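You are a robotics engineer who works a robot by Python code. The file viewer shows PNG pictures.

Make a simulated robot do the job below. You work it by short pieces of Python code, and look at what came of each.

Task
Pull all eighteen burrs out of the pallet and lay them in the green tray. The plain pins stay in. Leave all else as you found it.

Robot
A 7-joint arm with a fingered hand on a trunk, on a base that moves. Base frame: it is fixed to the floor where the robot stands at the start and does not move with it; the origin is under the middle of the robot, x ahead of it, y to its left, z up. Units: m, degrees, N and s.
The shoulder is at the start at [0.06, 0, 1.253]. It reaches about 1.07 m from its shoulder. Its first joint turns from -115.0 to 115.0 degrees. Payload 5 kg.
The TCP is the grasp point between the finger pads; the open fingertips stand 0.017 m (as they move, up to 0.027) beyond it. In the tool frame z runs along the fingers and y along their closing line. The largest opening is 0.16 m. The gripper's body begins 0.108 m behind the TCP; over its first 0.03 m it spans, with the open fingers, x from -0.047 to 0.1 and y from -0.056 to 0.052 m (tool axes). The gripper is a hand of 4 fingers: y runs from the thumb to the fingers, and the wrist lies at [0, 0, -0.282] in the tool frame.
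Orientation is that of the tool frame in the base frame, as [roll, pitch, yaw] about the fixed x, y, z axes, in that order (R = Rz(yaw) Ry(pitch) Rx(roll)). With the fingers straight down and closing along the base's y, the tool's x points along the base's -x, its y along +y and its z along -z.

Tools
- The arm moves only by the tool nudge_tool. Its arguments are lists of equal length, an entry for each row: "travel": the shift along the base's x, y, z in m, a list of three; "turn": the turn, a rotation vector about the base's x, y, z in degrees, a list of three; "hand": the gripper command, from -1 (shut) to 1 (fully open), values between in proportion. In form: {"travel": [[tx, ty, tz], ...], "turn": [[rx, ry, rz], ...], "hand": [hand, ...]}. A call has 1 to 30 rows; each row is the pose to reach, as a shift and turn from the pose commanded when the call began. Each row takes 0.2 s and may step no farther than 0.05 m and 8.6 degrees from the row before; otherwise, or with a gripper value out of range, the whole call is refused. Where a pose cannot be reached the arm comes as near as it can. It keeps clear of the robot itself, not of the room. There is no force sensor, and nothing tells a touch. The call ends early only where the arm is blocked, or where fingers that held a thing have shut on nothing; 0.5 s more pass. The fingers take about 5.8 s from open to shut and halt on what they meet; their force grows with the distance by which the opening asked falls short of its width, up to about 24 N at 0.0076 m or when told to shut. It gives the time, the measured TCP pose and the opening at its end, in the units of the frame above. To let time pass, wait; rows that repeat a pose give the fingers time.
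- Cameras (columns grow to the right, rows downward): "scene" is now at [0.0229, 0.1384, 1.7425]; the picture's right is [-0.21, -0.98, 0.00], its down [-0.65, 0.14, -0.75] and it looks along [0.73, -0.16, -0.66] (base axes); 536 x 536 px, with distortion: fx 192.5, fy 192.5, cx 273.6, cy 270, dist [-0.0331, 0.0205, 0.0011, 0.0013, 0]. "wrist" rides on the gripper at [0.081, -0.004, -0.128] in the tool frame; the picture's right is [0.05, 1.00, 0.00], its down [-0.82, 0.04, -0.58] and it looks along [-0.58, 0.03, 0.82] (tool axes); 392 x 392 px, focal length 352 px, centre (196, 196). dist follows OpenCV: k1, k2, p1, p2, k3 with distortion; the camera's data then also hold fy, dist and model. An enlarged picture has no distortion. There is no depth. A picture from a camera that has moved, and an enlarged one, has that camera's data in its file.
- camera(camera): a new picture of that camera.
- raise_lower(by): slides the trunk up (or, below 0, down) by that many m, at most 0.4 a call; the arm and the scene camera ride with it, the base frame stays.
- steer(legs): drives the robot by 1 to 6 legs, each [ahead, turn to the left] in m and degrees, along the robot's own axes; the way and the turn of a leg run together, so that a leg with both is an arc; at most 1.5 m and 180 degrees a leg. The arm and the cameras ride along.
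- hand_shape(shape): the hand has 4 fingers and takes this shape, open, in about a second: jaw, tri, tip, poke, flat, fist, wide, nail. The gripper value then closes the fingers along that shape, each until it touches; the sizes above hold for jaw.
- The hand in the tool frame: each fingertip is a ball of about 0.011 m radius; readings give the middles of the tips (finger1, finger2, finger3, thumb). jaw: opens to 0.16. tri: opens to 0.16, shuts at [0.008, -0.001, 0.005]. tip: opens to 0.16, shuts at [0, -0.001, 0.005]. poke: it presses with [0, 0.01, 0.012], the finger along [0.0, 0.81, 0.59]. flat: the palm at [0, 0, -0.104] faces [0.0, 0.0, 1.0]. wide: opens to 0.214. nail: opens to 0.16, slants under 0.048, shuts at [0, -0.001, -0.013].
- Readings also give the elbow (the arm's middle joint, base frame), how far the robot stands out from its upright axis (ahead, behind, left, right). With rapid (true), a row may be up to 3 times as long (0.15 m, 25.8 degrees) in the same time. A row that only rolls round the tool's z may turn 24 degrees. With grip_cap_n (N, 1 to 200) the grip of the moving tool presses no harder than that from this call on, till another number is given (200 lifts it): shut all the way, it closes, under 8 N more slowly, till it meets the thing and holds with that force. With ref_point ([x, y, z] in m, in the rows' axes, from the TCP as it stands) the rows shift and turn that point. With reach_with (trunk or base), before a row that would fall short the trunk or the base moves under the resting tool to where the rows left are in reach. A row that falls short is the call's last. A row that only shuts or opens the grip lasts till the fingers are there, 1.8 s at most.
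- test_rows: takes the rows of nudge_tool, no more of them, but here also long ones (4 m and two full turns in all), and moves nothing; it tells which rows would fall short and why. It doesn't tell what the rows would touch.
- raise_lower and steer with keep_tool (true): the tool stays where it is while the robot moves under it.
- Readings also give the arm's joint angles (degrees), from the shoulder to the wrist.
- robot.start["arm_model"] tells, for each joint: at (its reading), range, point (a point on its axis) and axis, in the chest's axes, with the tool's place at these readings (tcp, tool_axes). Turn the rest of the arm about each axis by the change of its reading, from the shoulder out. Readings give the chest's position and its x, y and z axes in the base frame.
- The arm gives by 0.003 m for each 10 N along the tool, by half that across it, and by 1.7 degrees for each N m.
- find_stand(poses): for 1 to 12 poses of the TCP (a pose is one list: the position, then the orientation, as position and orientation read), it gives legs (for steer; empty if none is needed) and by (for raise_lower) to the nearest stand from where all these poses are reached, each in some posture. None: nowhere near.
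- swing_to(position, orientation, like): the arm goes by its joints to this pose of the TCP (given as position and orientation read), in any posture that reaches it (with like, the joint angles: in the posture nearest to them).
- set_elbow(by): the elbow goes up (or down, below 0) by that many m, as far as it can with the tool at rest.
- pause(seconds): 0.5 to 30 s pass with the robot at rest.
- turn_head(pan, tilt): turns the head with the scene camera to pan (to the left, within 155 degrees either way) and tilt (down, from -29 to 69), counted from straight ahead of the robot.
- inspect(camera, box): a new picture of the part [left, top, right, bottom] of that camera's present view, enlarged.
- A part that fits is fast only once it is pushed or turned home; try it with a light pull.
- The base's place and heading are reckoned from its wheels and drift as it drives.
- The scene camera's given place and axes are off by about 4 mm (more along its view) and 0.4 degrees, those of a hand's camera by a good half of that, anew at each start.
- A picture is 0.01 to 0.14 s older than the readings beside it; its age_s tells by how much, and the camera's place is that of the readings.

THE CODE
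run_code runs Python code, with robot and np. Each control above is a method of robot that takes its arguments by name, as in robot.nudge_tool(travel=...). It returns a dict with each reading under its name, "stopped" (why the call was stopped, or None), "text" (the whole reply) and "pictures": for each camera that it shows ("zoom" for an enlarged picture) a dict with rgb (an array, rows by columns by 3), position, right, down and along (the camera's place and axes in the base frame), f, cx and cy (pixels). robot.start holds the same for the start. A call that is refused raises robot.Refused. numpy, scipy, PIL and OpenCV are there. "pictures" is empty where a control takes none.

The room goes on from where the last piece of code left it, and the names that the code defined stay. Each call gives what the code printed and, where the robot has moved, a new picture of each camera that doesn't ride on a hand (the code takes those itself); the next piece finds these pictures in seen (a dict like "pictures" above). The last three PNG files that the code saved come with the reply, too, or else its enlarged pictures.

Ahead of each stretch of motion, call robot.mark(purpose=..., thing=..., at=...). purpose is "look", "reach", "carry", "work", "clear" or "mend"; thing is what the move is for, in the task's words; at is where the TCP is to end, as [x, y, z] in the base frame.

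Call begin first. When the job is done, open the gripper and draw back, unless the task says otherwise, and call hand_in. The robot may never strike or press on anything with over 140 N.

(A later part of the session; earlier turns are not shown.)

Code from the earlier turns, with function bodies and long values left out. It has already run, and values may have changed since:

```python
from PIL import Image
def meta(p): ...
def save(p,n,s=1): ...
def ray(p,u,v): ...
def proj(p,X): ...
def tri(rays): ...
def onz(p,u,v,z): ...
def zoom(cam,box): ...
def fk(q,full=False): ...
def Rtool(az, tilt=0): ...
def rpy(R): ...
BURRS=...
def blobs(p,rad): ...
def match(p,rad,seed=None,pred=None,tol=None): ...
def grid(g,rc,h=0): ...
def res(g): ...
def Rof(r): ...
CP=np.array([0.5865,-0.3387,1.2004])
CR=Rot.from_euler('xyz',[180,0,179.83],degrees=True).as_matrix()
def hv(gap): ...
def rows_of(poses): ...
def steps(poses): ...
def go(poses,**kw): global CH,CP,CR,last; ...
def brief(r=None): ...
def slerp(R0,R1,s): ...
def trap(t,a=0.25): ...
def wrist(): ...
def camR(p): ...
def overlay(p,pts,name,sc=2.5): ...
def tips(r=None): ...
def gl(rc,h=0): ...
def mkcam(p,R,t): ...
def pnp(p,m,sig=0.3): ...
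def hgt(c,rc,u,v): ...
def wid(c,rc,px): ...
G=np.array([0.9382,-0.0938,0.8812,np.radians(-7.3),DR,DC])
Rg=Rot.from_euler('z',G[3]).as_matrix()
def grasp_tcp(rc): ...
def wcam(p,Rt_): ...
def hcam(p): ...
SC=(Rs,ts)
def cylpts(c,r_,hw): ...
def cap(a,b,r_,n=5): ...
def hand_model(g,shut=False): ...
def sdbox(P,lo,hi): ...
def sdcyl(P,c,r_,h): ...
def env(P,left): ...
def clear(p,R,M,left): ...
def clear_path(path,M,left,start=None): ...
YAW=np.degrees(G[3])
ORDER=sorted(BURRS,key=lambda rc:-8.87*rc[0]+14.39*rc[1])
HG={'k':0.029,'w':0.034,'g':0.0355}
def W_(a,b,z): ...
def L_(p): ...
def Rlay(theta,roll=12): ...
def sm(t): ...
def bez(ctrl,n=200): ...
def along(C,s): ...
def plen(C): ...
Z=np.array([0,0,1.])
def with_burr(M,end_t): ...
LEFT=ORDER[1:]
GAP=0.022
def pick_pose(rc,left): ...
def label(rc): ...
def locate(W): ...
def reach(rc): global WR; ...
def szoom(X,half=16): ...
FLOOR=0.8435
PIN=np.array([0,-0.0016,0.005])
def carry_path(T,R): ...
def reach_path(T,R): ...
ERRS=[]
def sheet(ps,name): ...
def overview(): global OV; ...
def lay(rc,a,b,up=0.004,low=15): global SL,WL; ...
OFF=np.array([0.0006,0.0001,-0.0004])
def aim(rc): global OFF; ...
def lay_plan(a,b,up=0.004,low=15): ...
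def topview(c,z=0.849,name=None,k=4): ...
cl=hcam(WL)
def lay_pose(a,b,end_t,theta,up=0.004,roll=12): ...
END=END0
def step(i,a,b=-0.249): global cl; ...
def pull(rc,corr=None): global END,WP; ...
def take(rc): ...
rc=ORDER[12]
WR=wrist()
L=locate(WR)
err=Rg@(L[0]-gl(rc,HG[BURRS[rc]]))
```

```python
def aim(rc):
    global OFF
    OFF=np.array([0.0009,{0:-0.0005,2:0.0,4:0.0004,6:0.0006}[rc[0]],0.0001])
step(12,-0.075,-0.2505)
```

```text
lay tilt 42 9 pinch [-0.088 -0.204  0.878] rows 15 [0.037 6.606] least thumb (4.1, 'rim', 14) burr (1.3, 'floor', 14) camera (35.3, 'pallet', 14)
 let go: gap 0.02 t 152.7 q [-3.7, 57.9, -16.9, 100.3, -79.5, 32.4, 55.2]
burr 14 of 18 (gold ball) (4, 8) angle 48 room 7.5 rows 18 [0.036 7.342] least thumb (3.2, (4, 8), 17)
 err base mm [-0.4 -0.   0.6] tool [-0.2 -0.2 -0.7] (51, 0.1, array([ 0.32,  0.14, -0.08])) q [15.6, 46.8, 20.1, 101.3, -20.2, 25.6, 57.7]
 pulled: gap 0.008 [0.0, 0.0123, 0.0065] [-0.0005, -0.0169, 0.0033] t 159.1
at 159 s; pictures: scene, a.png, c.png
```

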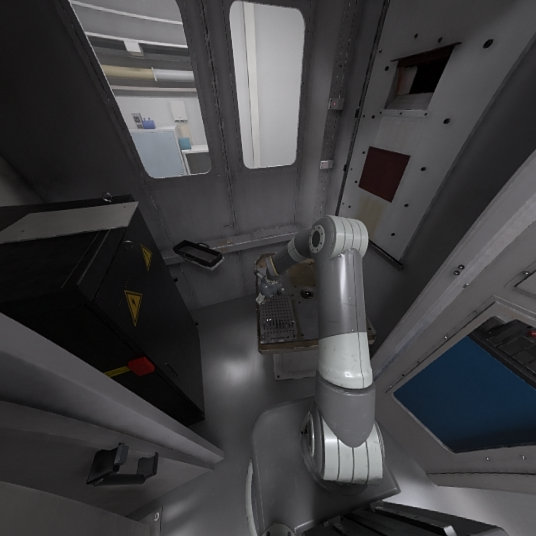

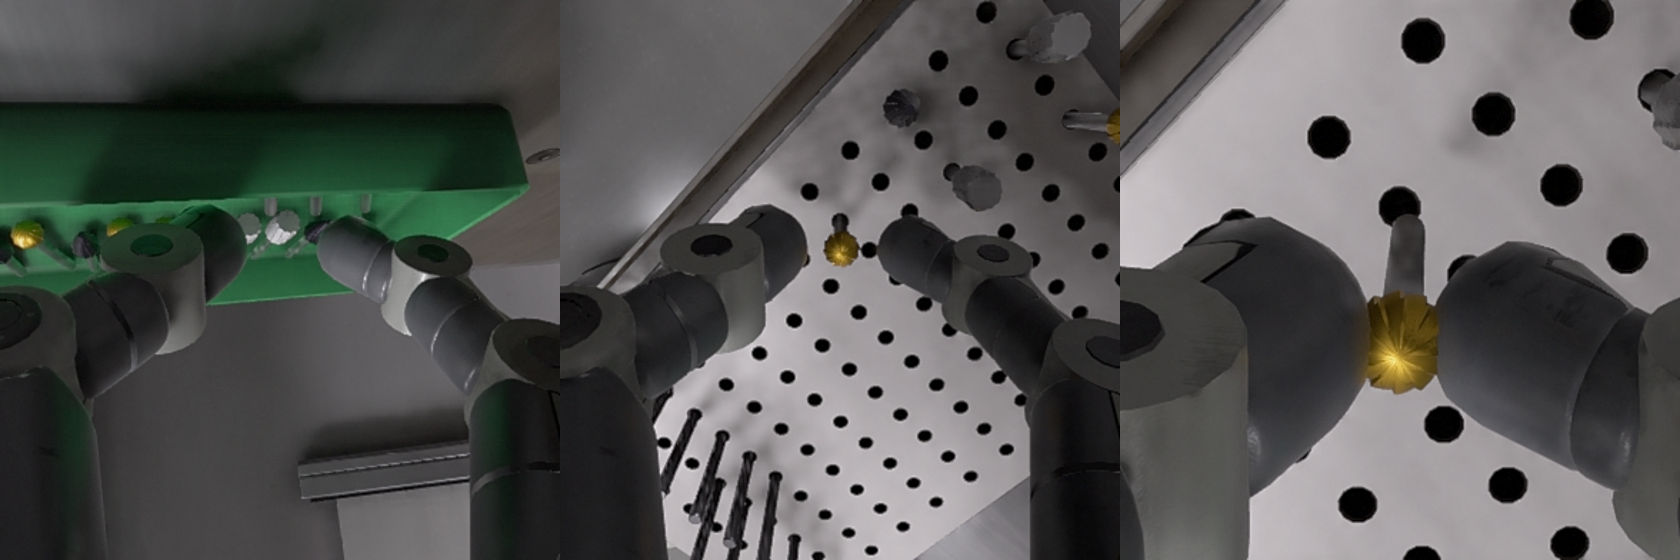

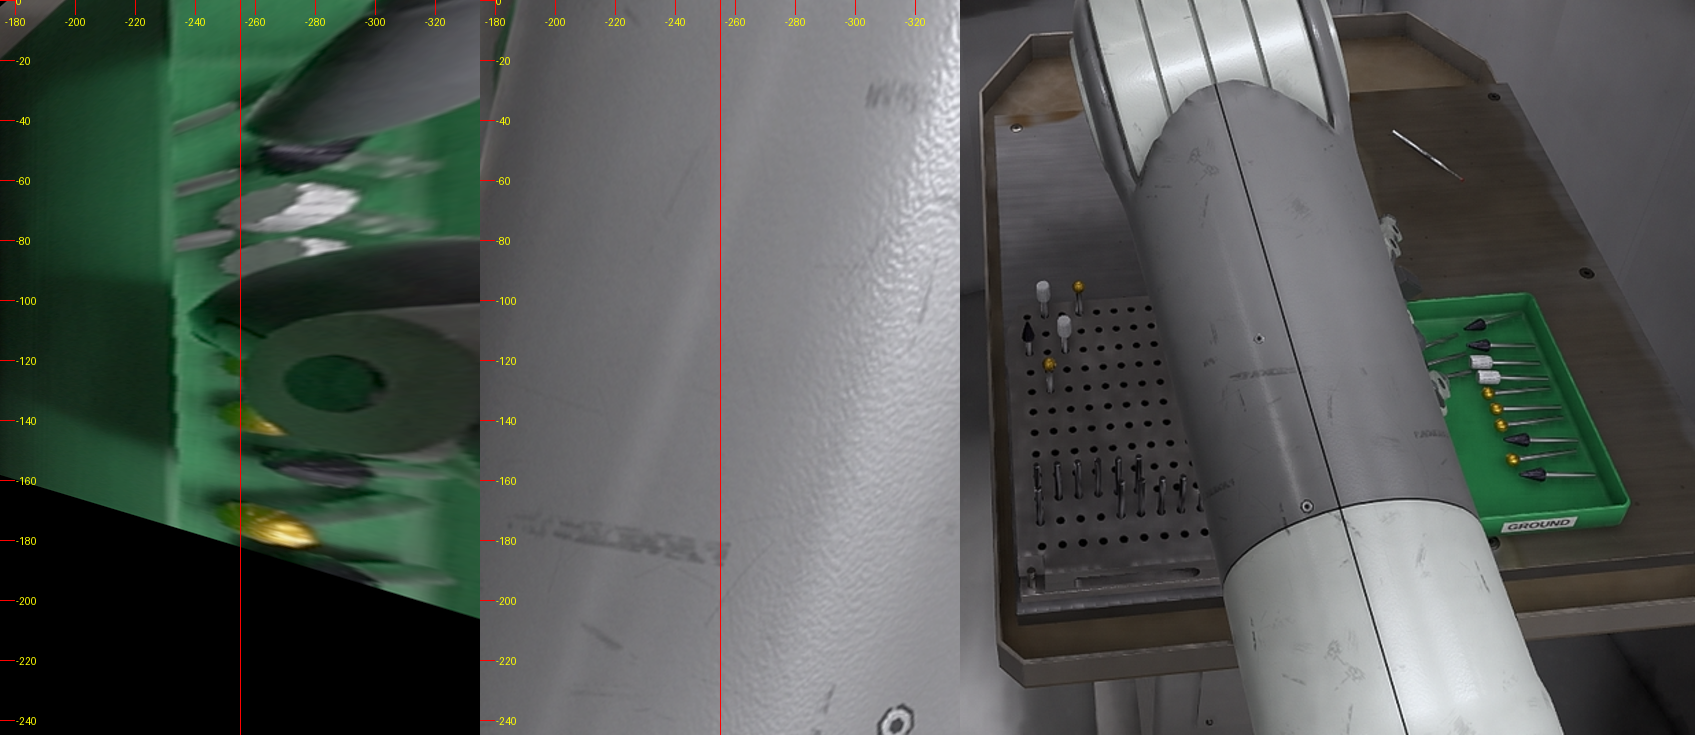

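```python
step(13,-0.096,-0.251)
```

```text
lay tilt 42 9 pinch [-0.109 -0.203  0.879] rows 14 [0.038 7.254] least thumb (4.0, 'rim', 13) burr (1.3, 'floor', 13) camera (35.0, 'pallet', 13)
 let go: gap 0.0217 t 163.8 q [-5.5, 56.9, -18.6, 104.4, -82.4, 30.8, 60.3]
burr 15 of 18 (white cylinder) (2, 7) angle 43 room 6.4 rows 18 [0.035 7.048] least thumb (2.8, (2, 7), 16)
 err base mm [-0.4  0.1 -0.3] tool [-0.3 -0.4  0.2] (52, 0.08, array([ 0.14,  0.08, -0.23])) q [18.3, 51.8, 22.0, 91.9, -22.1, 32.6, 47.6]
 pulled: gap 0.0074 [0.0, 0.0133, 0.0059] [0.0001, -0.0176, 0.0043] t 170.3
at 170 s; pictures: scene, a.png, c.png
```

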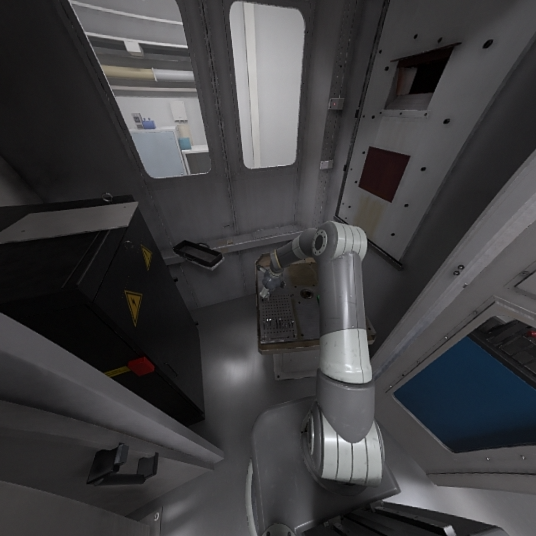

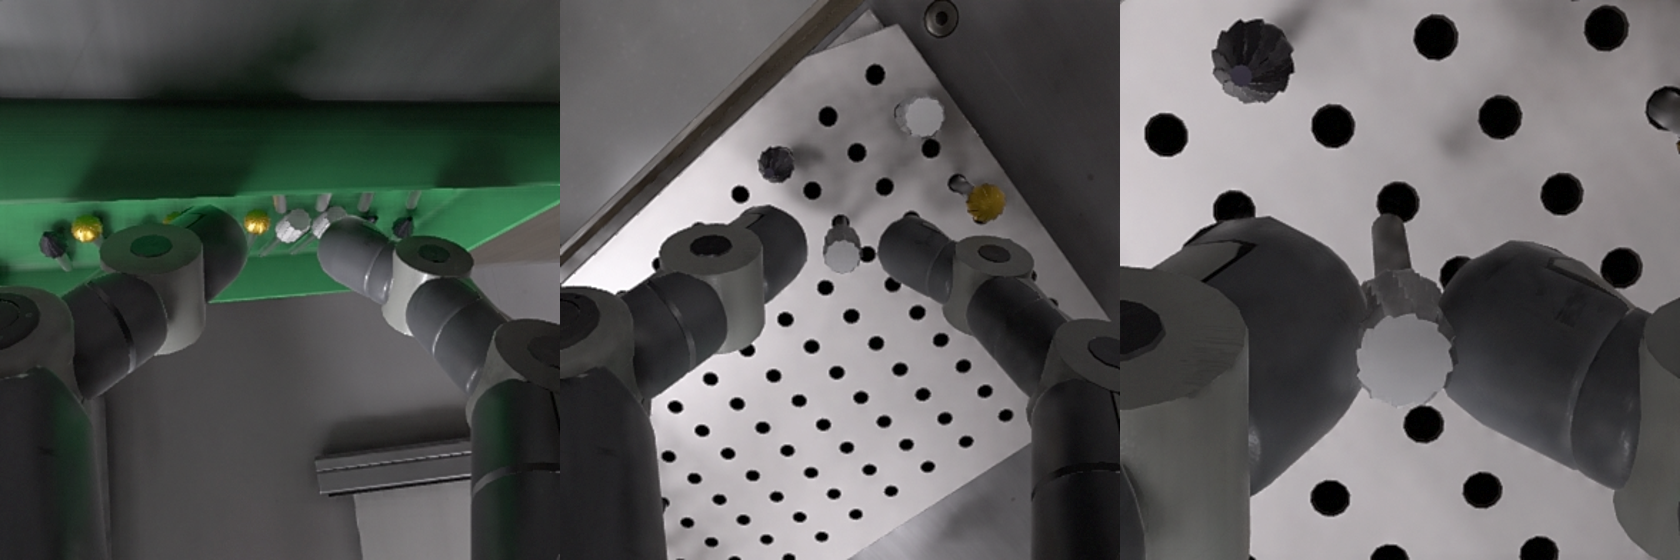

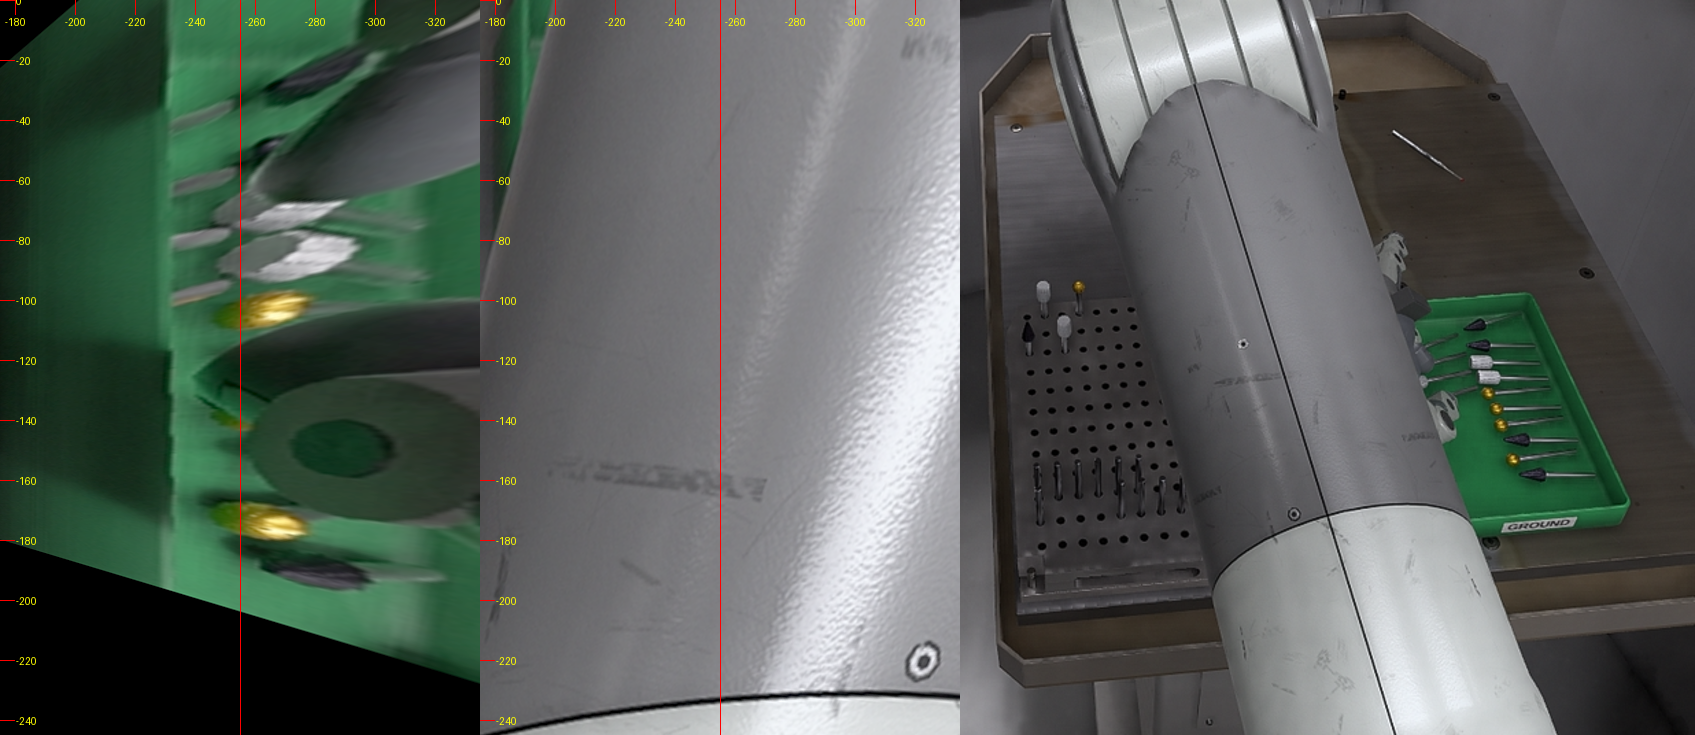

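```python
step(14,-0.1125,-0.2515)
```

```text
lay tilt 42 9 pinch [-0.125 -0.205  0.878] rows 14 [0.038 6.964] least thumb (5.0, 'rim', 13) burr (1.3, 'floor', 13) camera (27.8, 'pins', 13)
 let go: gap 0.0235 t 175.0 q [-6.9, 56.1, -20.3, 107.6, -84.8, 28.8, 64.5]
burr 16 of 18 (gold ball) (0, 6) angle 35 room 7.5 rows 18 [0.035 6.618] least thumb (2.4, (0, 6), 17)
 err base mm [ 0.2 -0.8  0.3] tool [-0.4  0.7 -0.4] (43, 0.09, array([ 0.16,  0.32, -0.01])) q [19.9, 57.6, 23.5, 79.7, -23.1, 43.1, 31.7]
 pulled: gap 0.0087 [-0.0004, 0.0144, 0.0046] [0.0004, -0.015, 0.0044] t 181.5
at 182 s; pictures: scene, a.png, c.png
```

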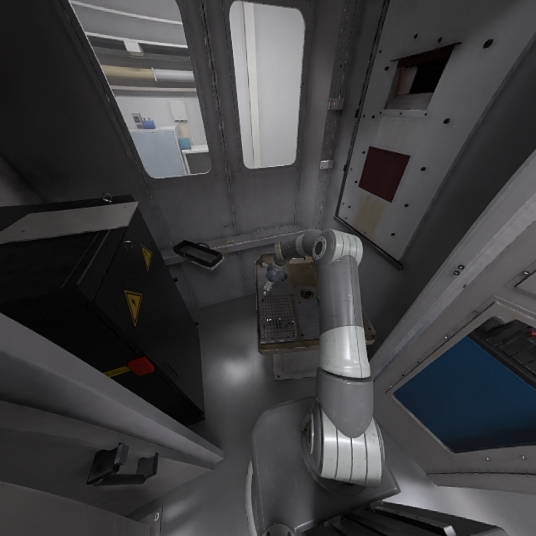

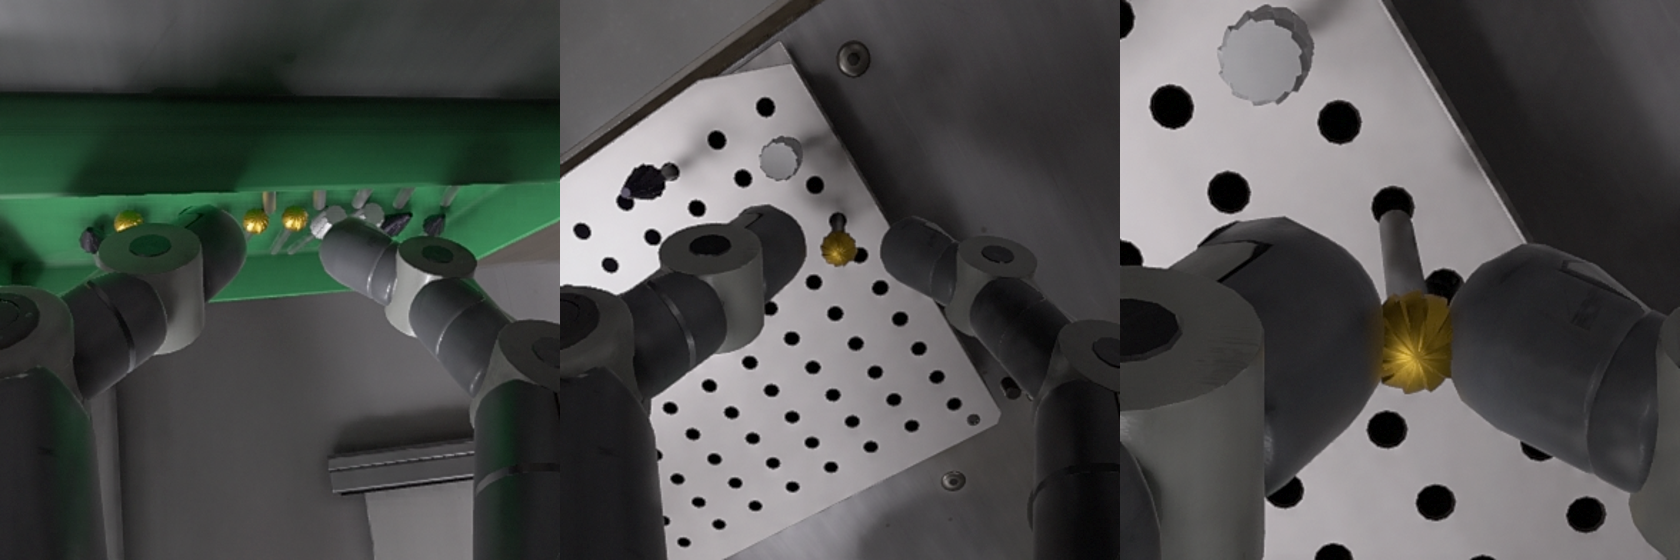

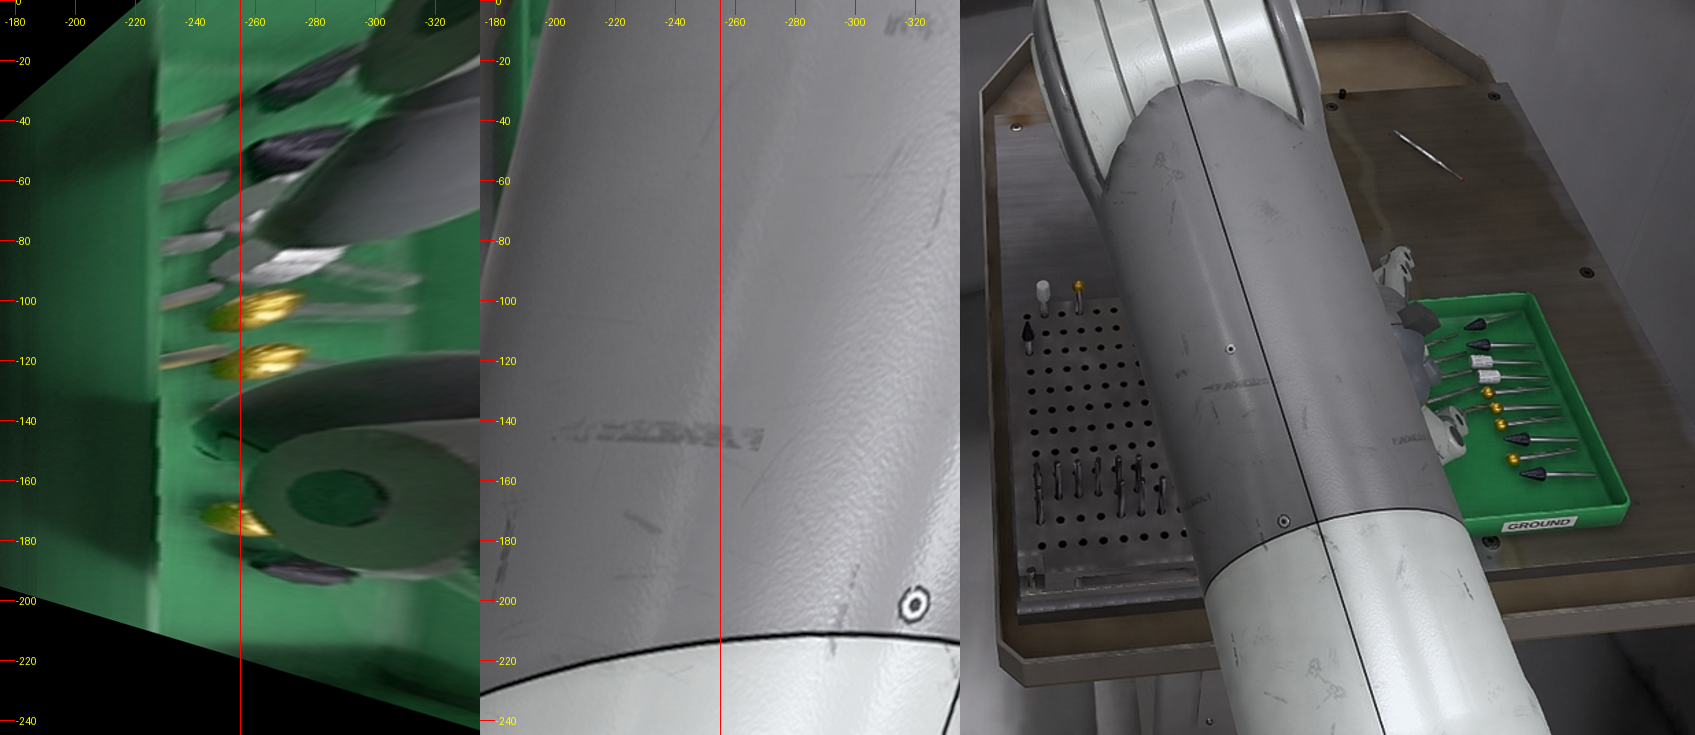

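```python
def pick_pose(rc,left):
    best=None
    for ang in (35,38,41,43,45,48,52,56):
        R=Rtool(YAW+90-ang,15);p=grid(G,rc,HG[BURRS[rc]])-R@PIN+OFF
        c=min(v[0] for v in clear(p-OFF,R,hand_model(GAP),left).values())
        if best is None or min(c,6.5)>best[0]: best=(min(c,6.5),ang,p,R)
    return best
SLANT=12
step(15,-0.132,-0.252)
```

```text
lay tilt 42 6 pinch [-0.142 -0.203  0.879] rows 14 [0.038 6.547] least thumb (5.1, 'rim', 13) burr (1.3, 'floor', 13) camera (20.3, 'pins', 13)
 let go: gap 0.0221 t 186.1 q [-5.3, 55.1, -17.9, 108.1, -81.5, 32.4, 58.3]
burr 17 of 18 (black cone) (2, 9) angle 52 room 6.5 rows 19 [0.036 7.075] least thumb (3.6, (2, 9), 18)
 err base mm [-0.4  0.3  0.1] tool [-0.1 -0.5 -0.2] (53, 0.07, array([ 0.06,  0.2 , -0.08])) q [11.2, 51.1, 17.6, 92.3, -20.7, 29.8, 61.3]
 pulled: gap 0.0063 [0.0001, 0.0131, 0.0058] [-0.0003, -0.0142, 0.0035] t 192.7
at 193 s; pictures: scene, a.png, c.png
```

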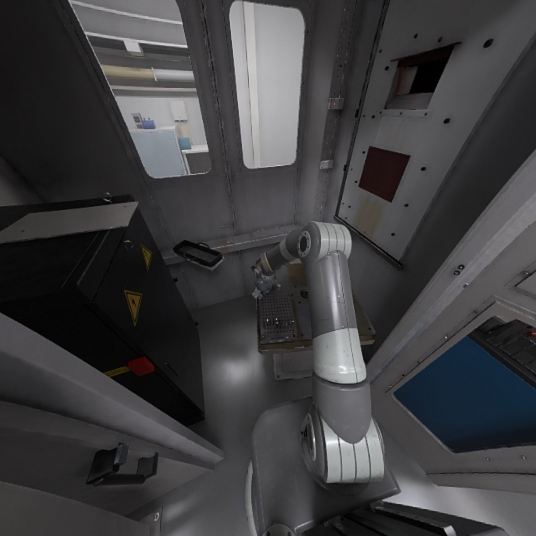

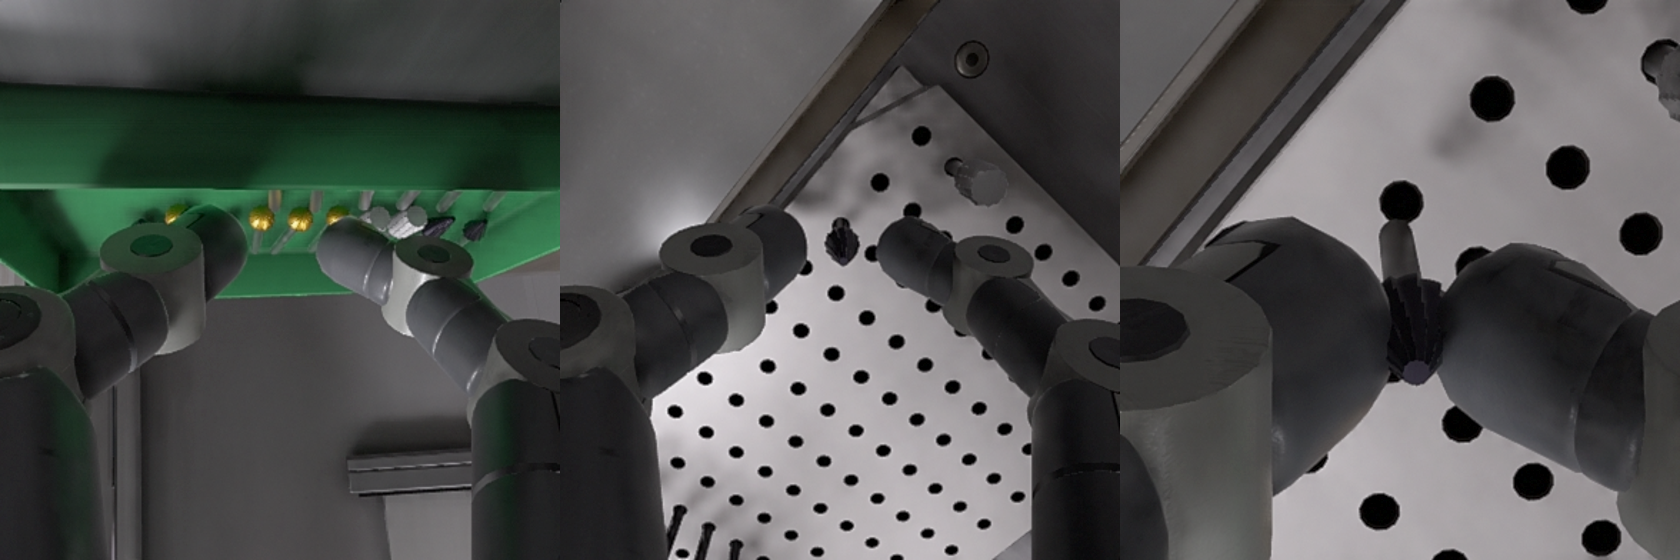

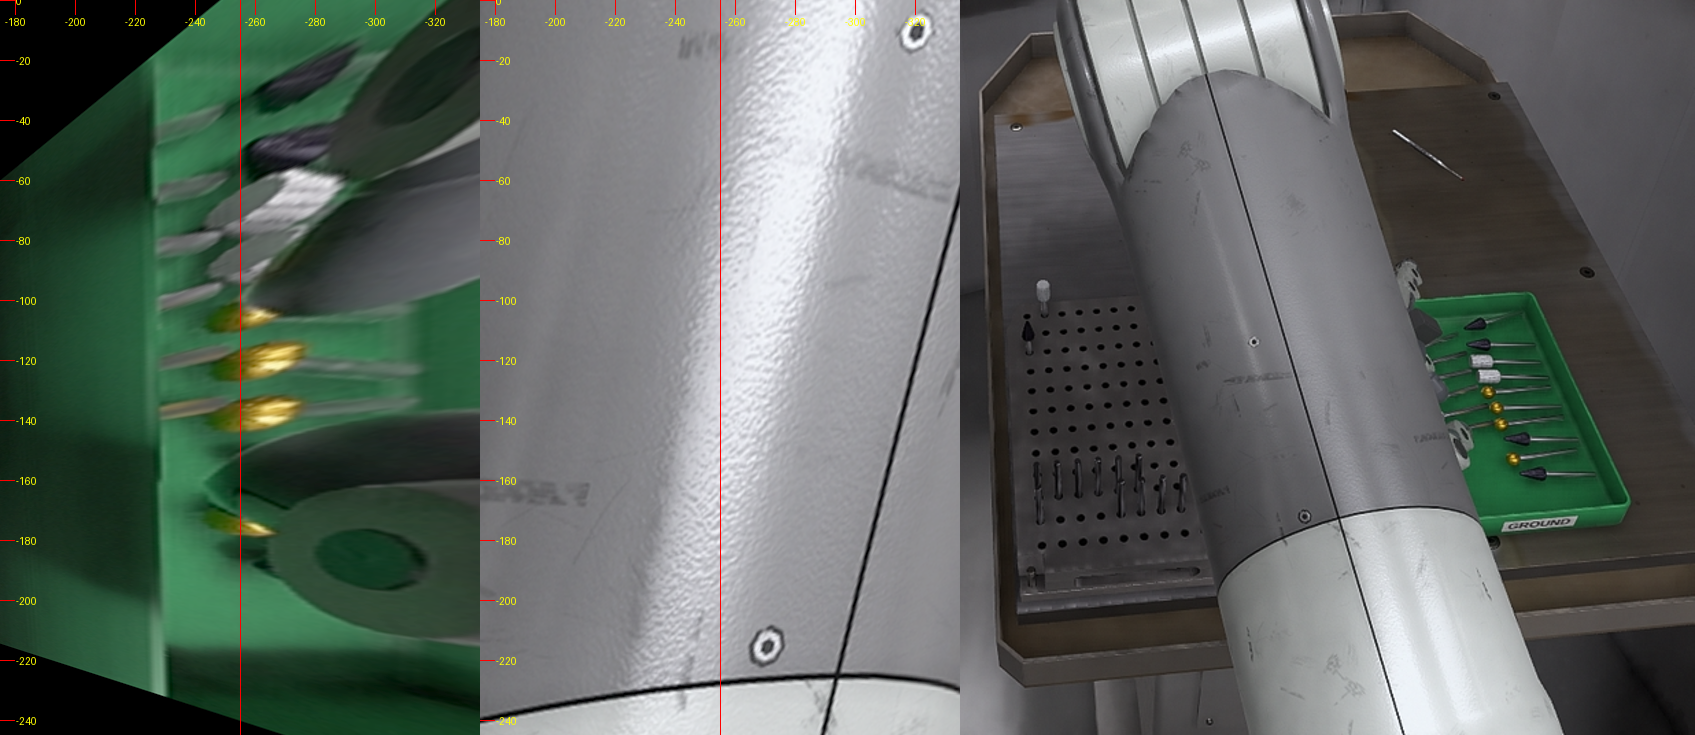

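```python
def lay_plan(a,b,up=0.004,low=15):
    M=hand_model(GAP)
    for th in (42,39,36,33,30,27,24):
        for roll in (12,15,9,18,6):
            T,R=lay_pose(a,b,END,th,up,roll);c2=clear(T,R,M,LEFT)
            zmin=min(((T+S[:,:3]@R.T)[:,2]-S[:,3]).min() for S in M.values())
            if min(v[0] for v in c2.values())>=4.0 and c2['camera'][0]>27 and (zmin-FLOOR)*1e3>=low: return th,roll,T,R
    raise Exception(c2)
SLANT=11
step(16,-0.149,-0.253)
```

```text
lay tilt 36 12 pinch [-0.157 -0.212  0.88 ] rows 16 [0.037 5.786] least spare (8.0, 'rim', 15) burr (1.4, 'floor', 15) camera (36.2, 'pins', 15)
 let go: gap 0.0227 t 197.8 q [-5.9, 53.2, -22.3, 111.8, -78.8, 21.9, 68.6]
burr 18 of 18 (white cylinder) (0, 8) angle 35 room 6.5 rows 19 [0.037 5.365] least thumb (2.4, (0, 8), 17)
 err base mm [-0.2 -0.2  0.2] tool [-0.2  0.  -0.3] (46, 0.08, array([0.22, 0.19, 0.04])) q [16.8, 57.7, 23.0, 79.4, -23.1, 42.3, 34.8]
 pulled: gap 0.0095 [0.0, 0.0144, 0.0049] [-0.0004, -0.0152, 0.0025] t 204.5
at 204 s; pictures: scene, a.png, c.png
```

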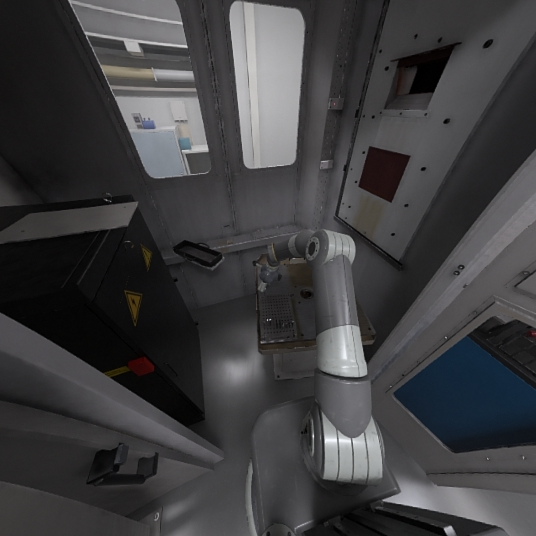

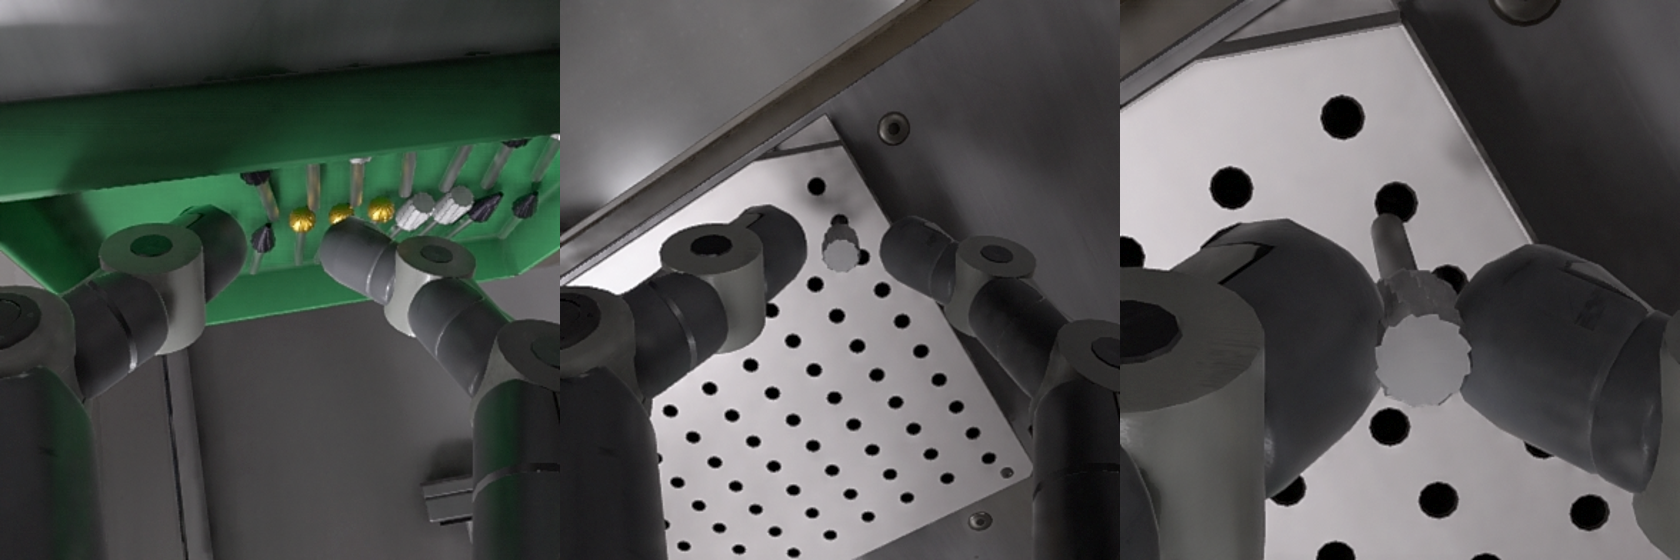

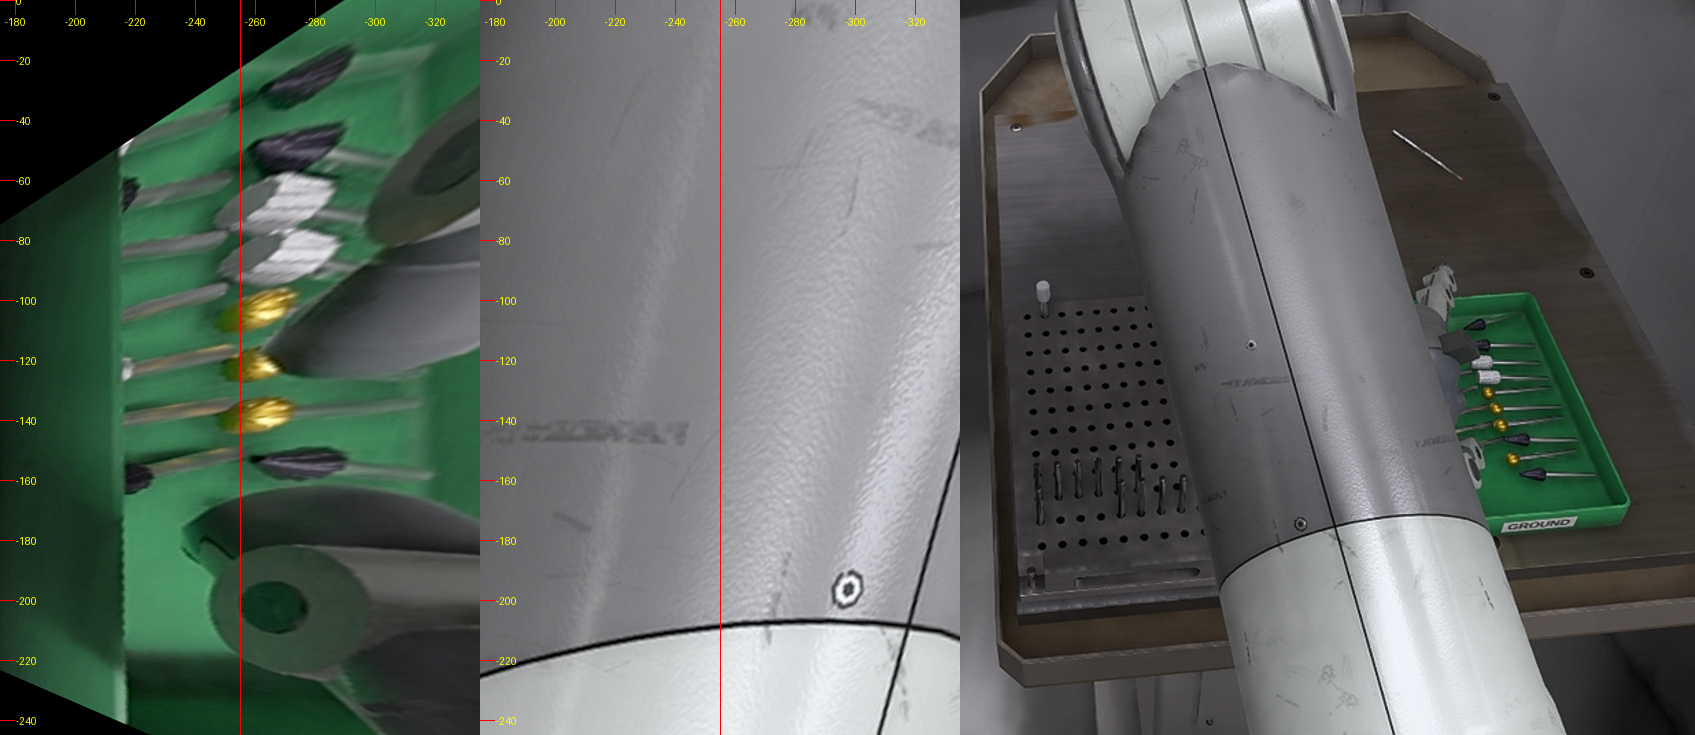

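```python
SLANT=5
step(17,-0.180,-0.2545);save(WL,'a.png',2)
```

```text
lay tilt 36 12 pinch [-0.184 -0.209  0.883] rows 16 [0.038 4.767] least thumb (6.5, 'rim', 15) burr (1.4, 'floor', 15) camera (32.8, 'pins', 15)
 let go: gap 0.023 t 209.6 q [-5.2, 51.7, -20.2, 113.8, -75.9, 26.4, 68.4]
at 210 s; pictures: scene, c.png, a.png
```

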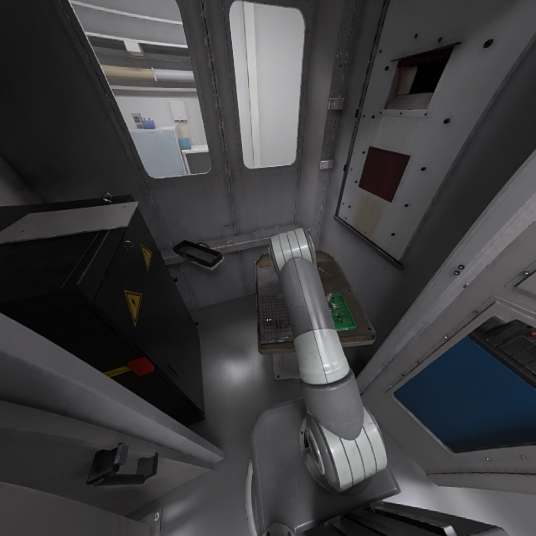

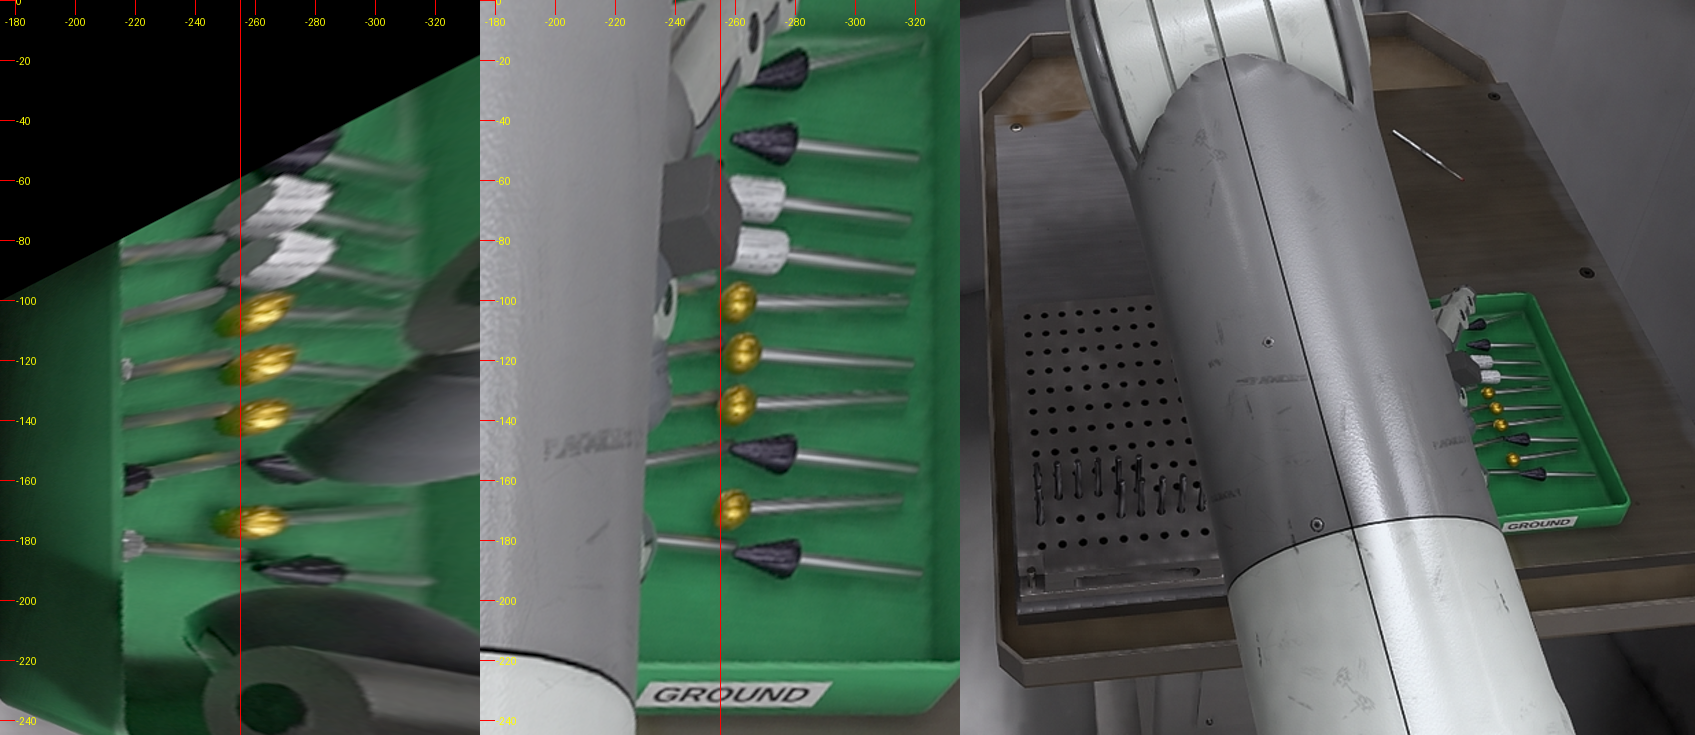

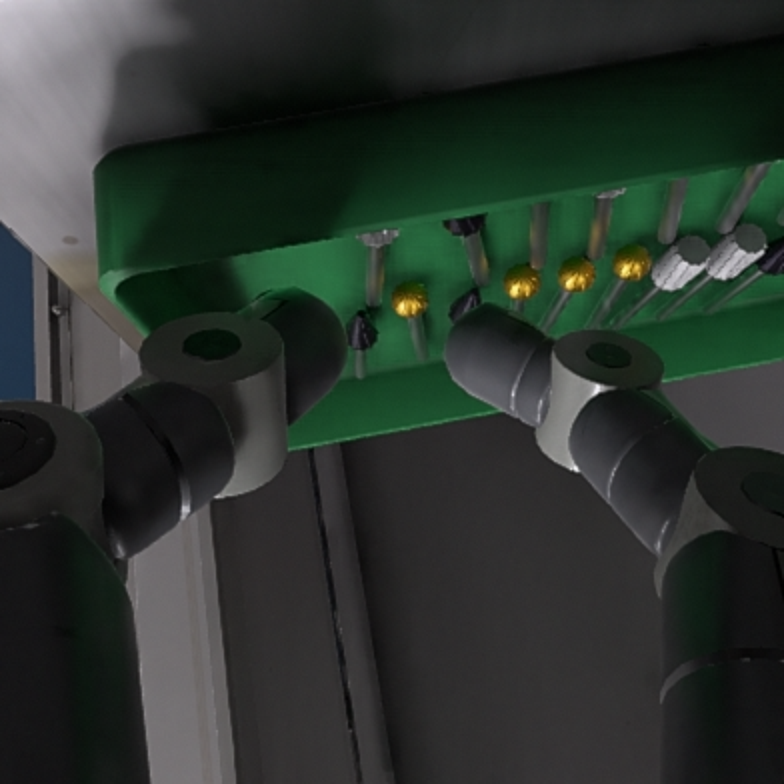

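```python
T=W_(-0.15,-0.18,1.11);R=Rtool(YAW+90);n=16;path=[]
for i in range(1,n+1):
    s=trap(i/n,0.22);p=CP+(T-CP)*sm(s);p[2]=CP[2]+(T[2]-CP[2])*s
    path.append((p,slerp(CR,R,sm(i/n)),hv(GAP) if i<3 else 1.0))
c=clear_path(path,hand_model(GAP),LEFT);print(c,steps(path))
assert min(v[0] for v in c.values())>3
robot.mark(purpose='clear',thing='burrs in the green tray',at=T.round(4).tolist())
go(path);brief()
```

```text
{'finger': (18.8, 'rim', 0), 'thumb': (5.7, 'rim', 0), 'spare': (11.9, 'rim', 0), 'camera': (33.9, 'pins', 0), 'body': (85.2, 'pins', 0)} (np.float64(0.01855202435111936), np.float64(3.5994608754693944))
t 213.3 pos [0.767, -0.253, 1.1095] err mm [ 0.5  0.3 -0.5] rot [-0.27  0.24 -0.  ] gap 0.1599 tips [0.0003, 0.0912, 0.0062] [-0.0006, -0.0916, 0.005] q [42.3, 29.7, 21.3, 95.0, -31.1, 67.7, -28.1] elbow [0.4333, -0.1384, 1.5682] chest z 1.2531
at 213 s; pictures: scene
```

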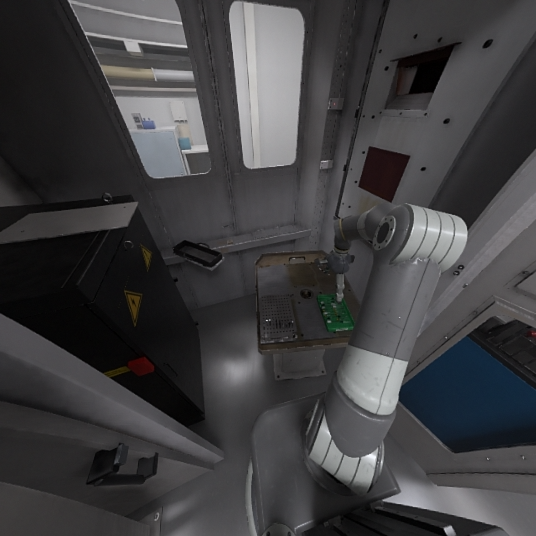

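```python
rr=robot.camera(camera='wrist');print(rr['text']);save(rr['pictures']['wrist'],'a.png',2.5)
save(zoom('scene',[252,286,308,342]),'b.png',2)
save(zoom('wrist',[110,0,350,240]),'c.png',2.5)
```

```text
taken
at 213 s; pictures: a.png, b.png, c.png
```

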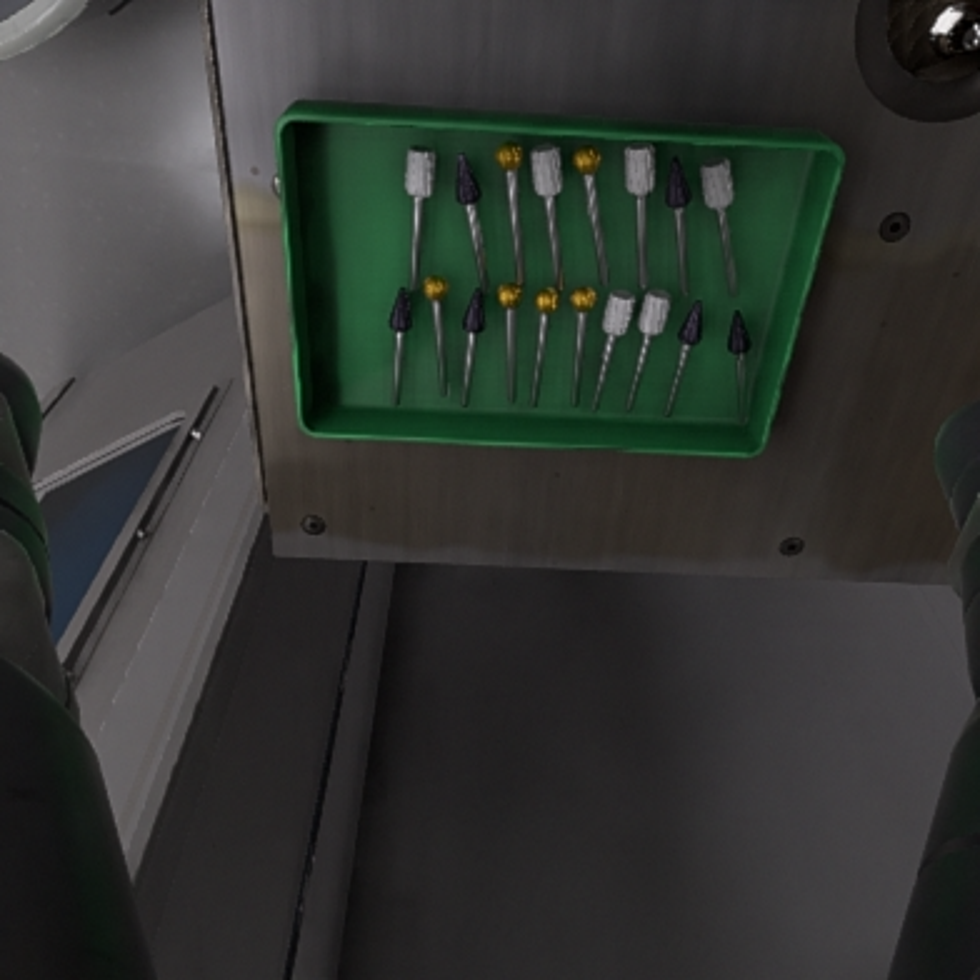

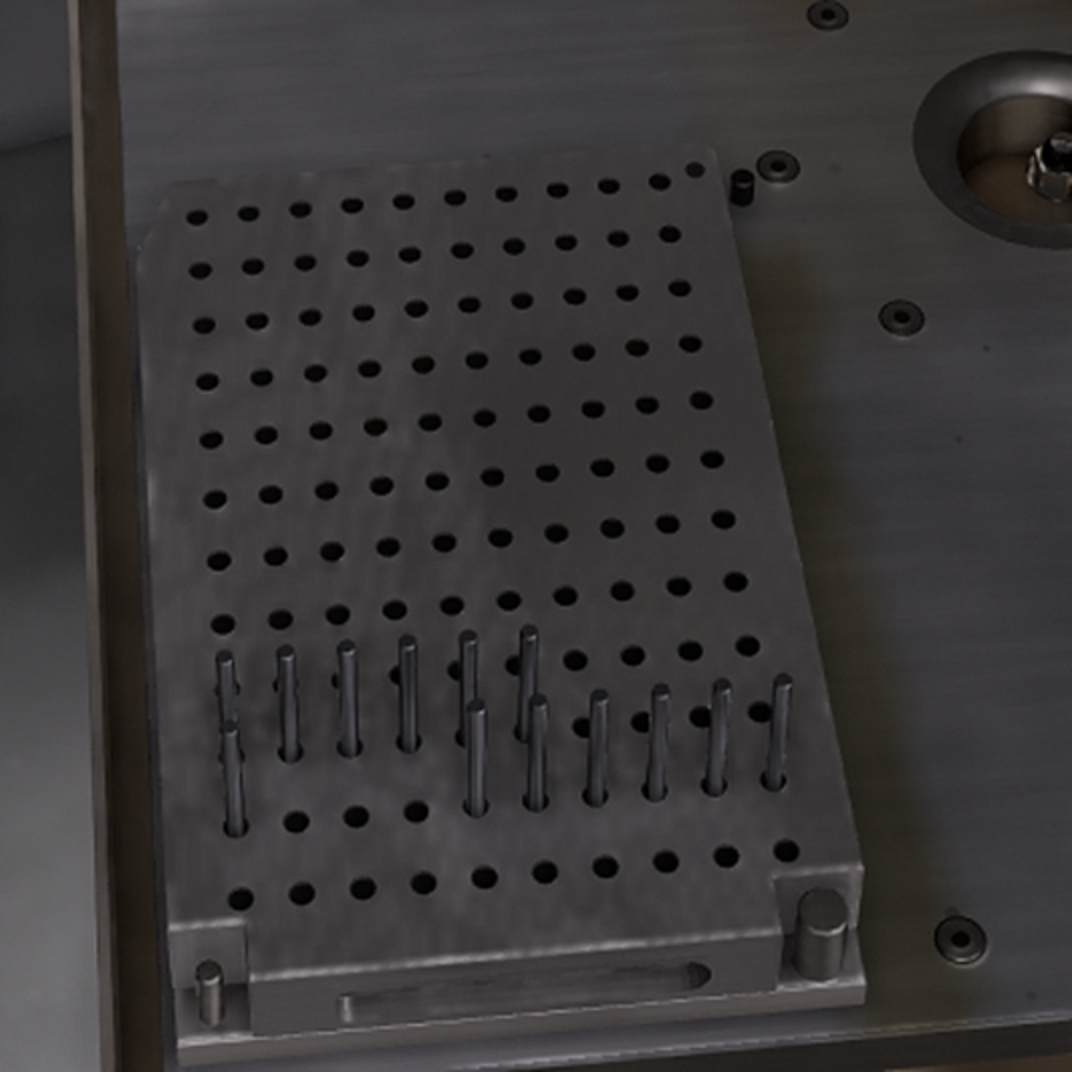

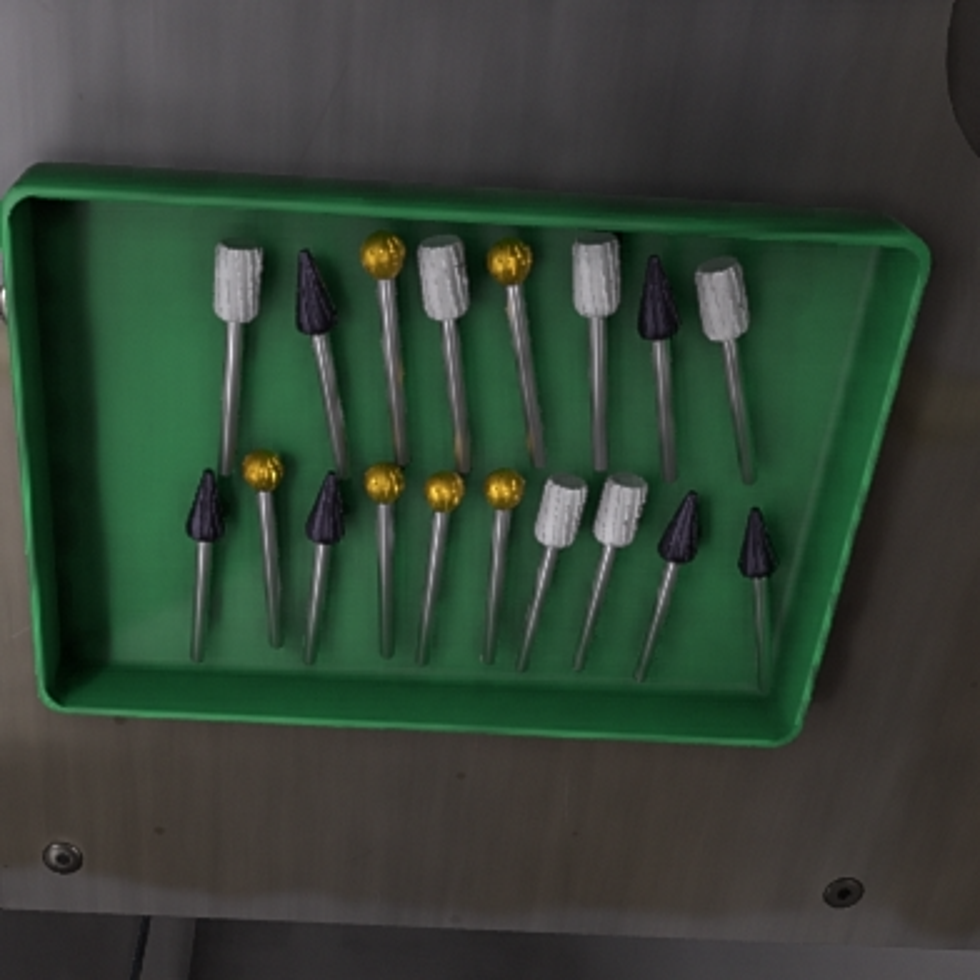

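Request:
hand_in()

```text
Handed in.
```

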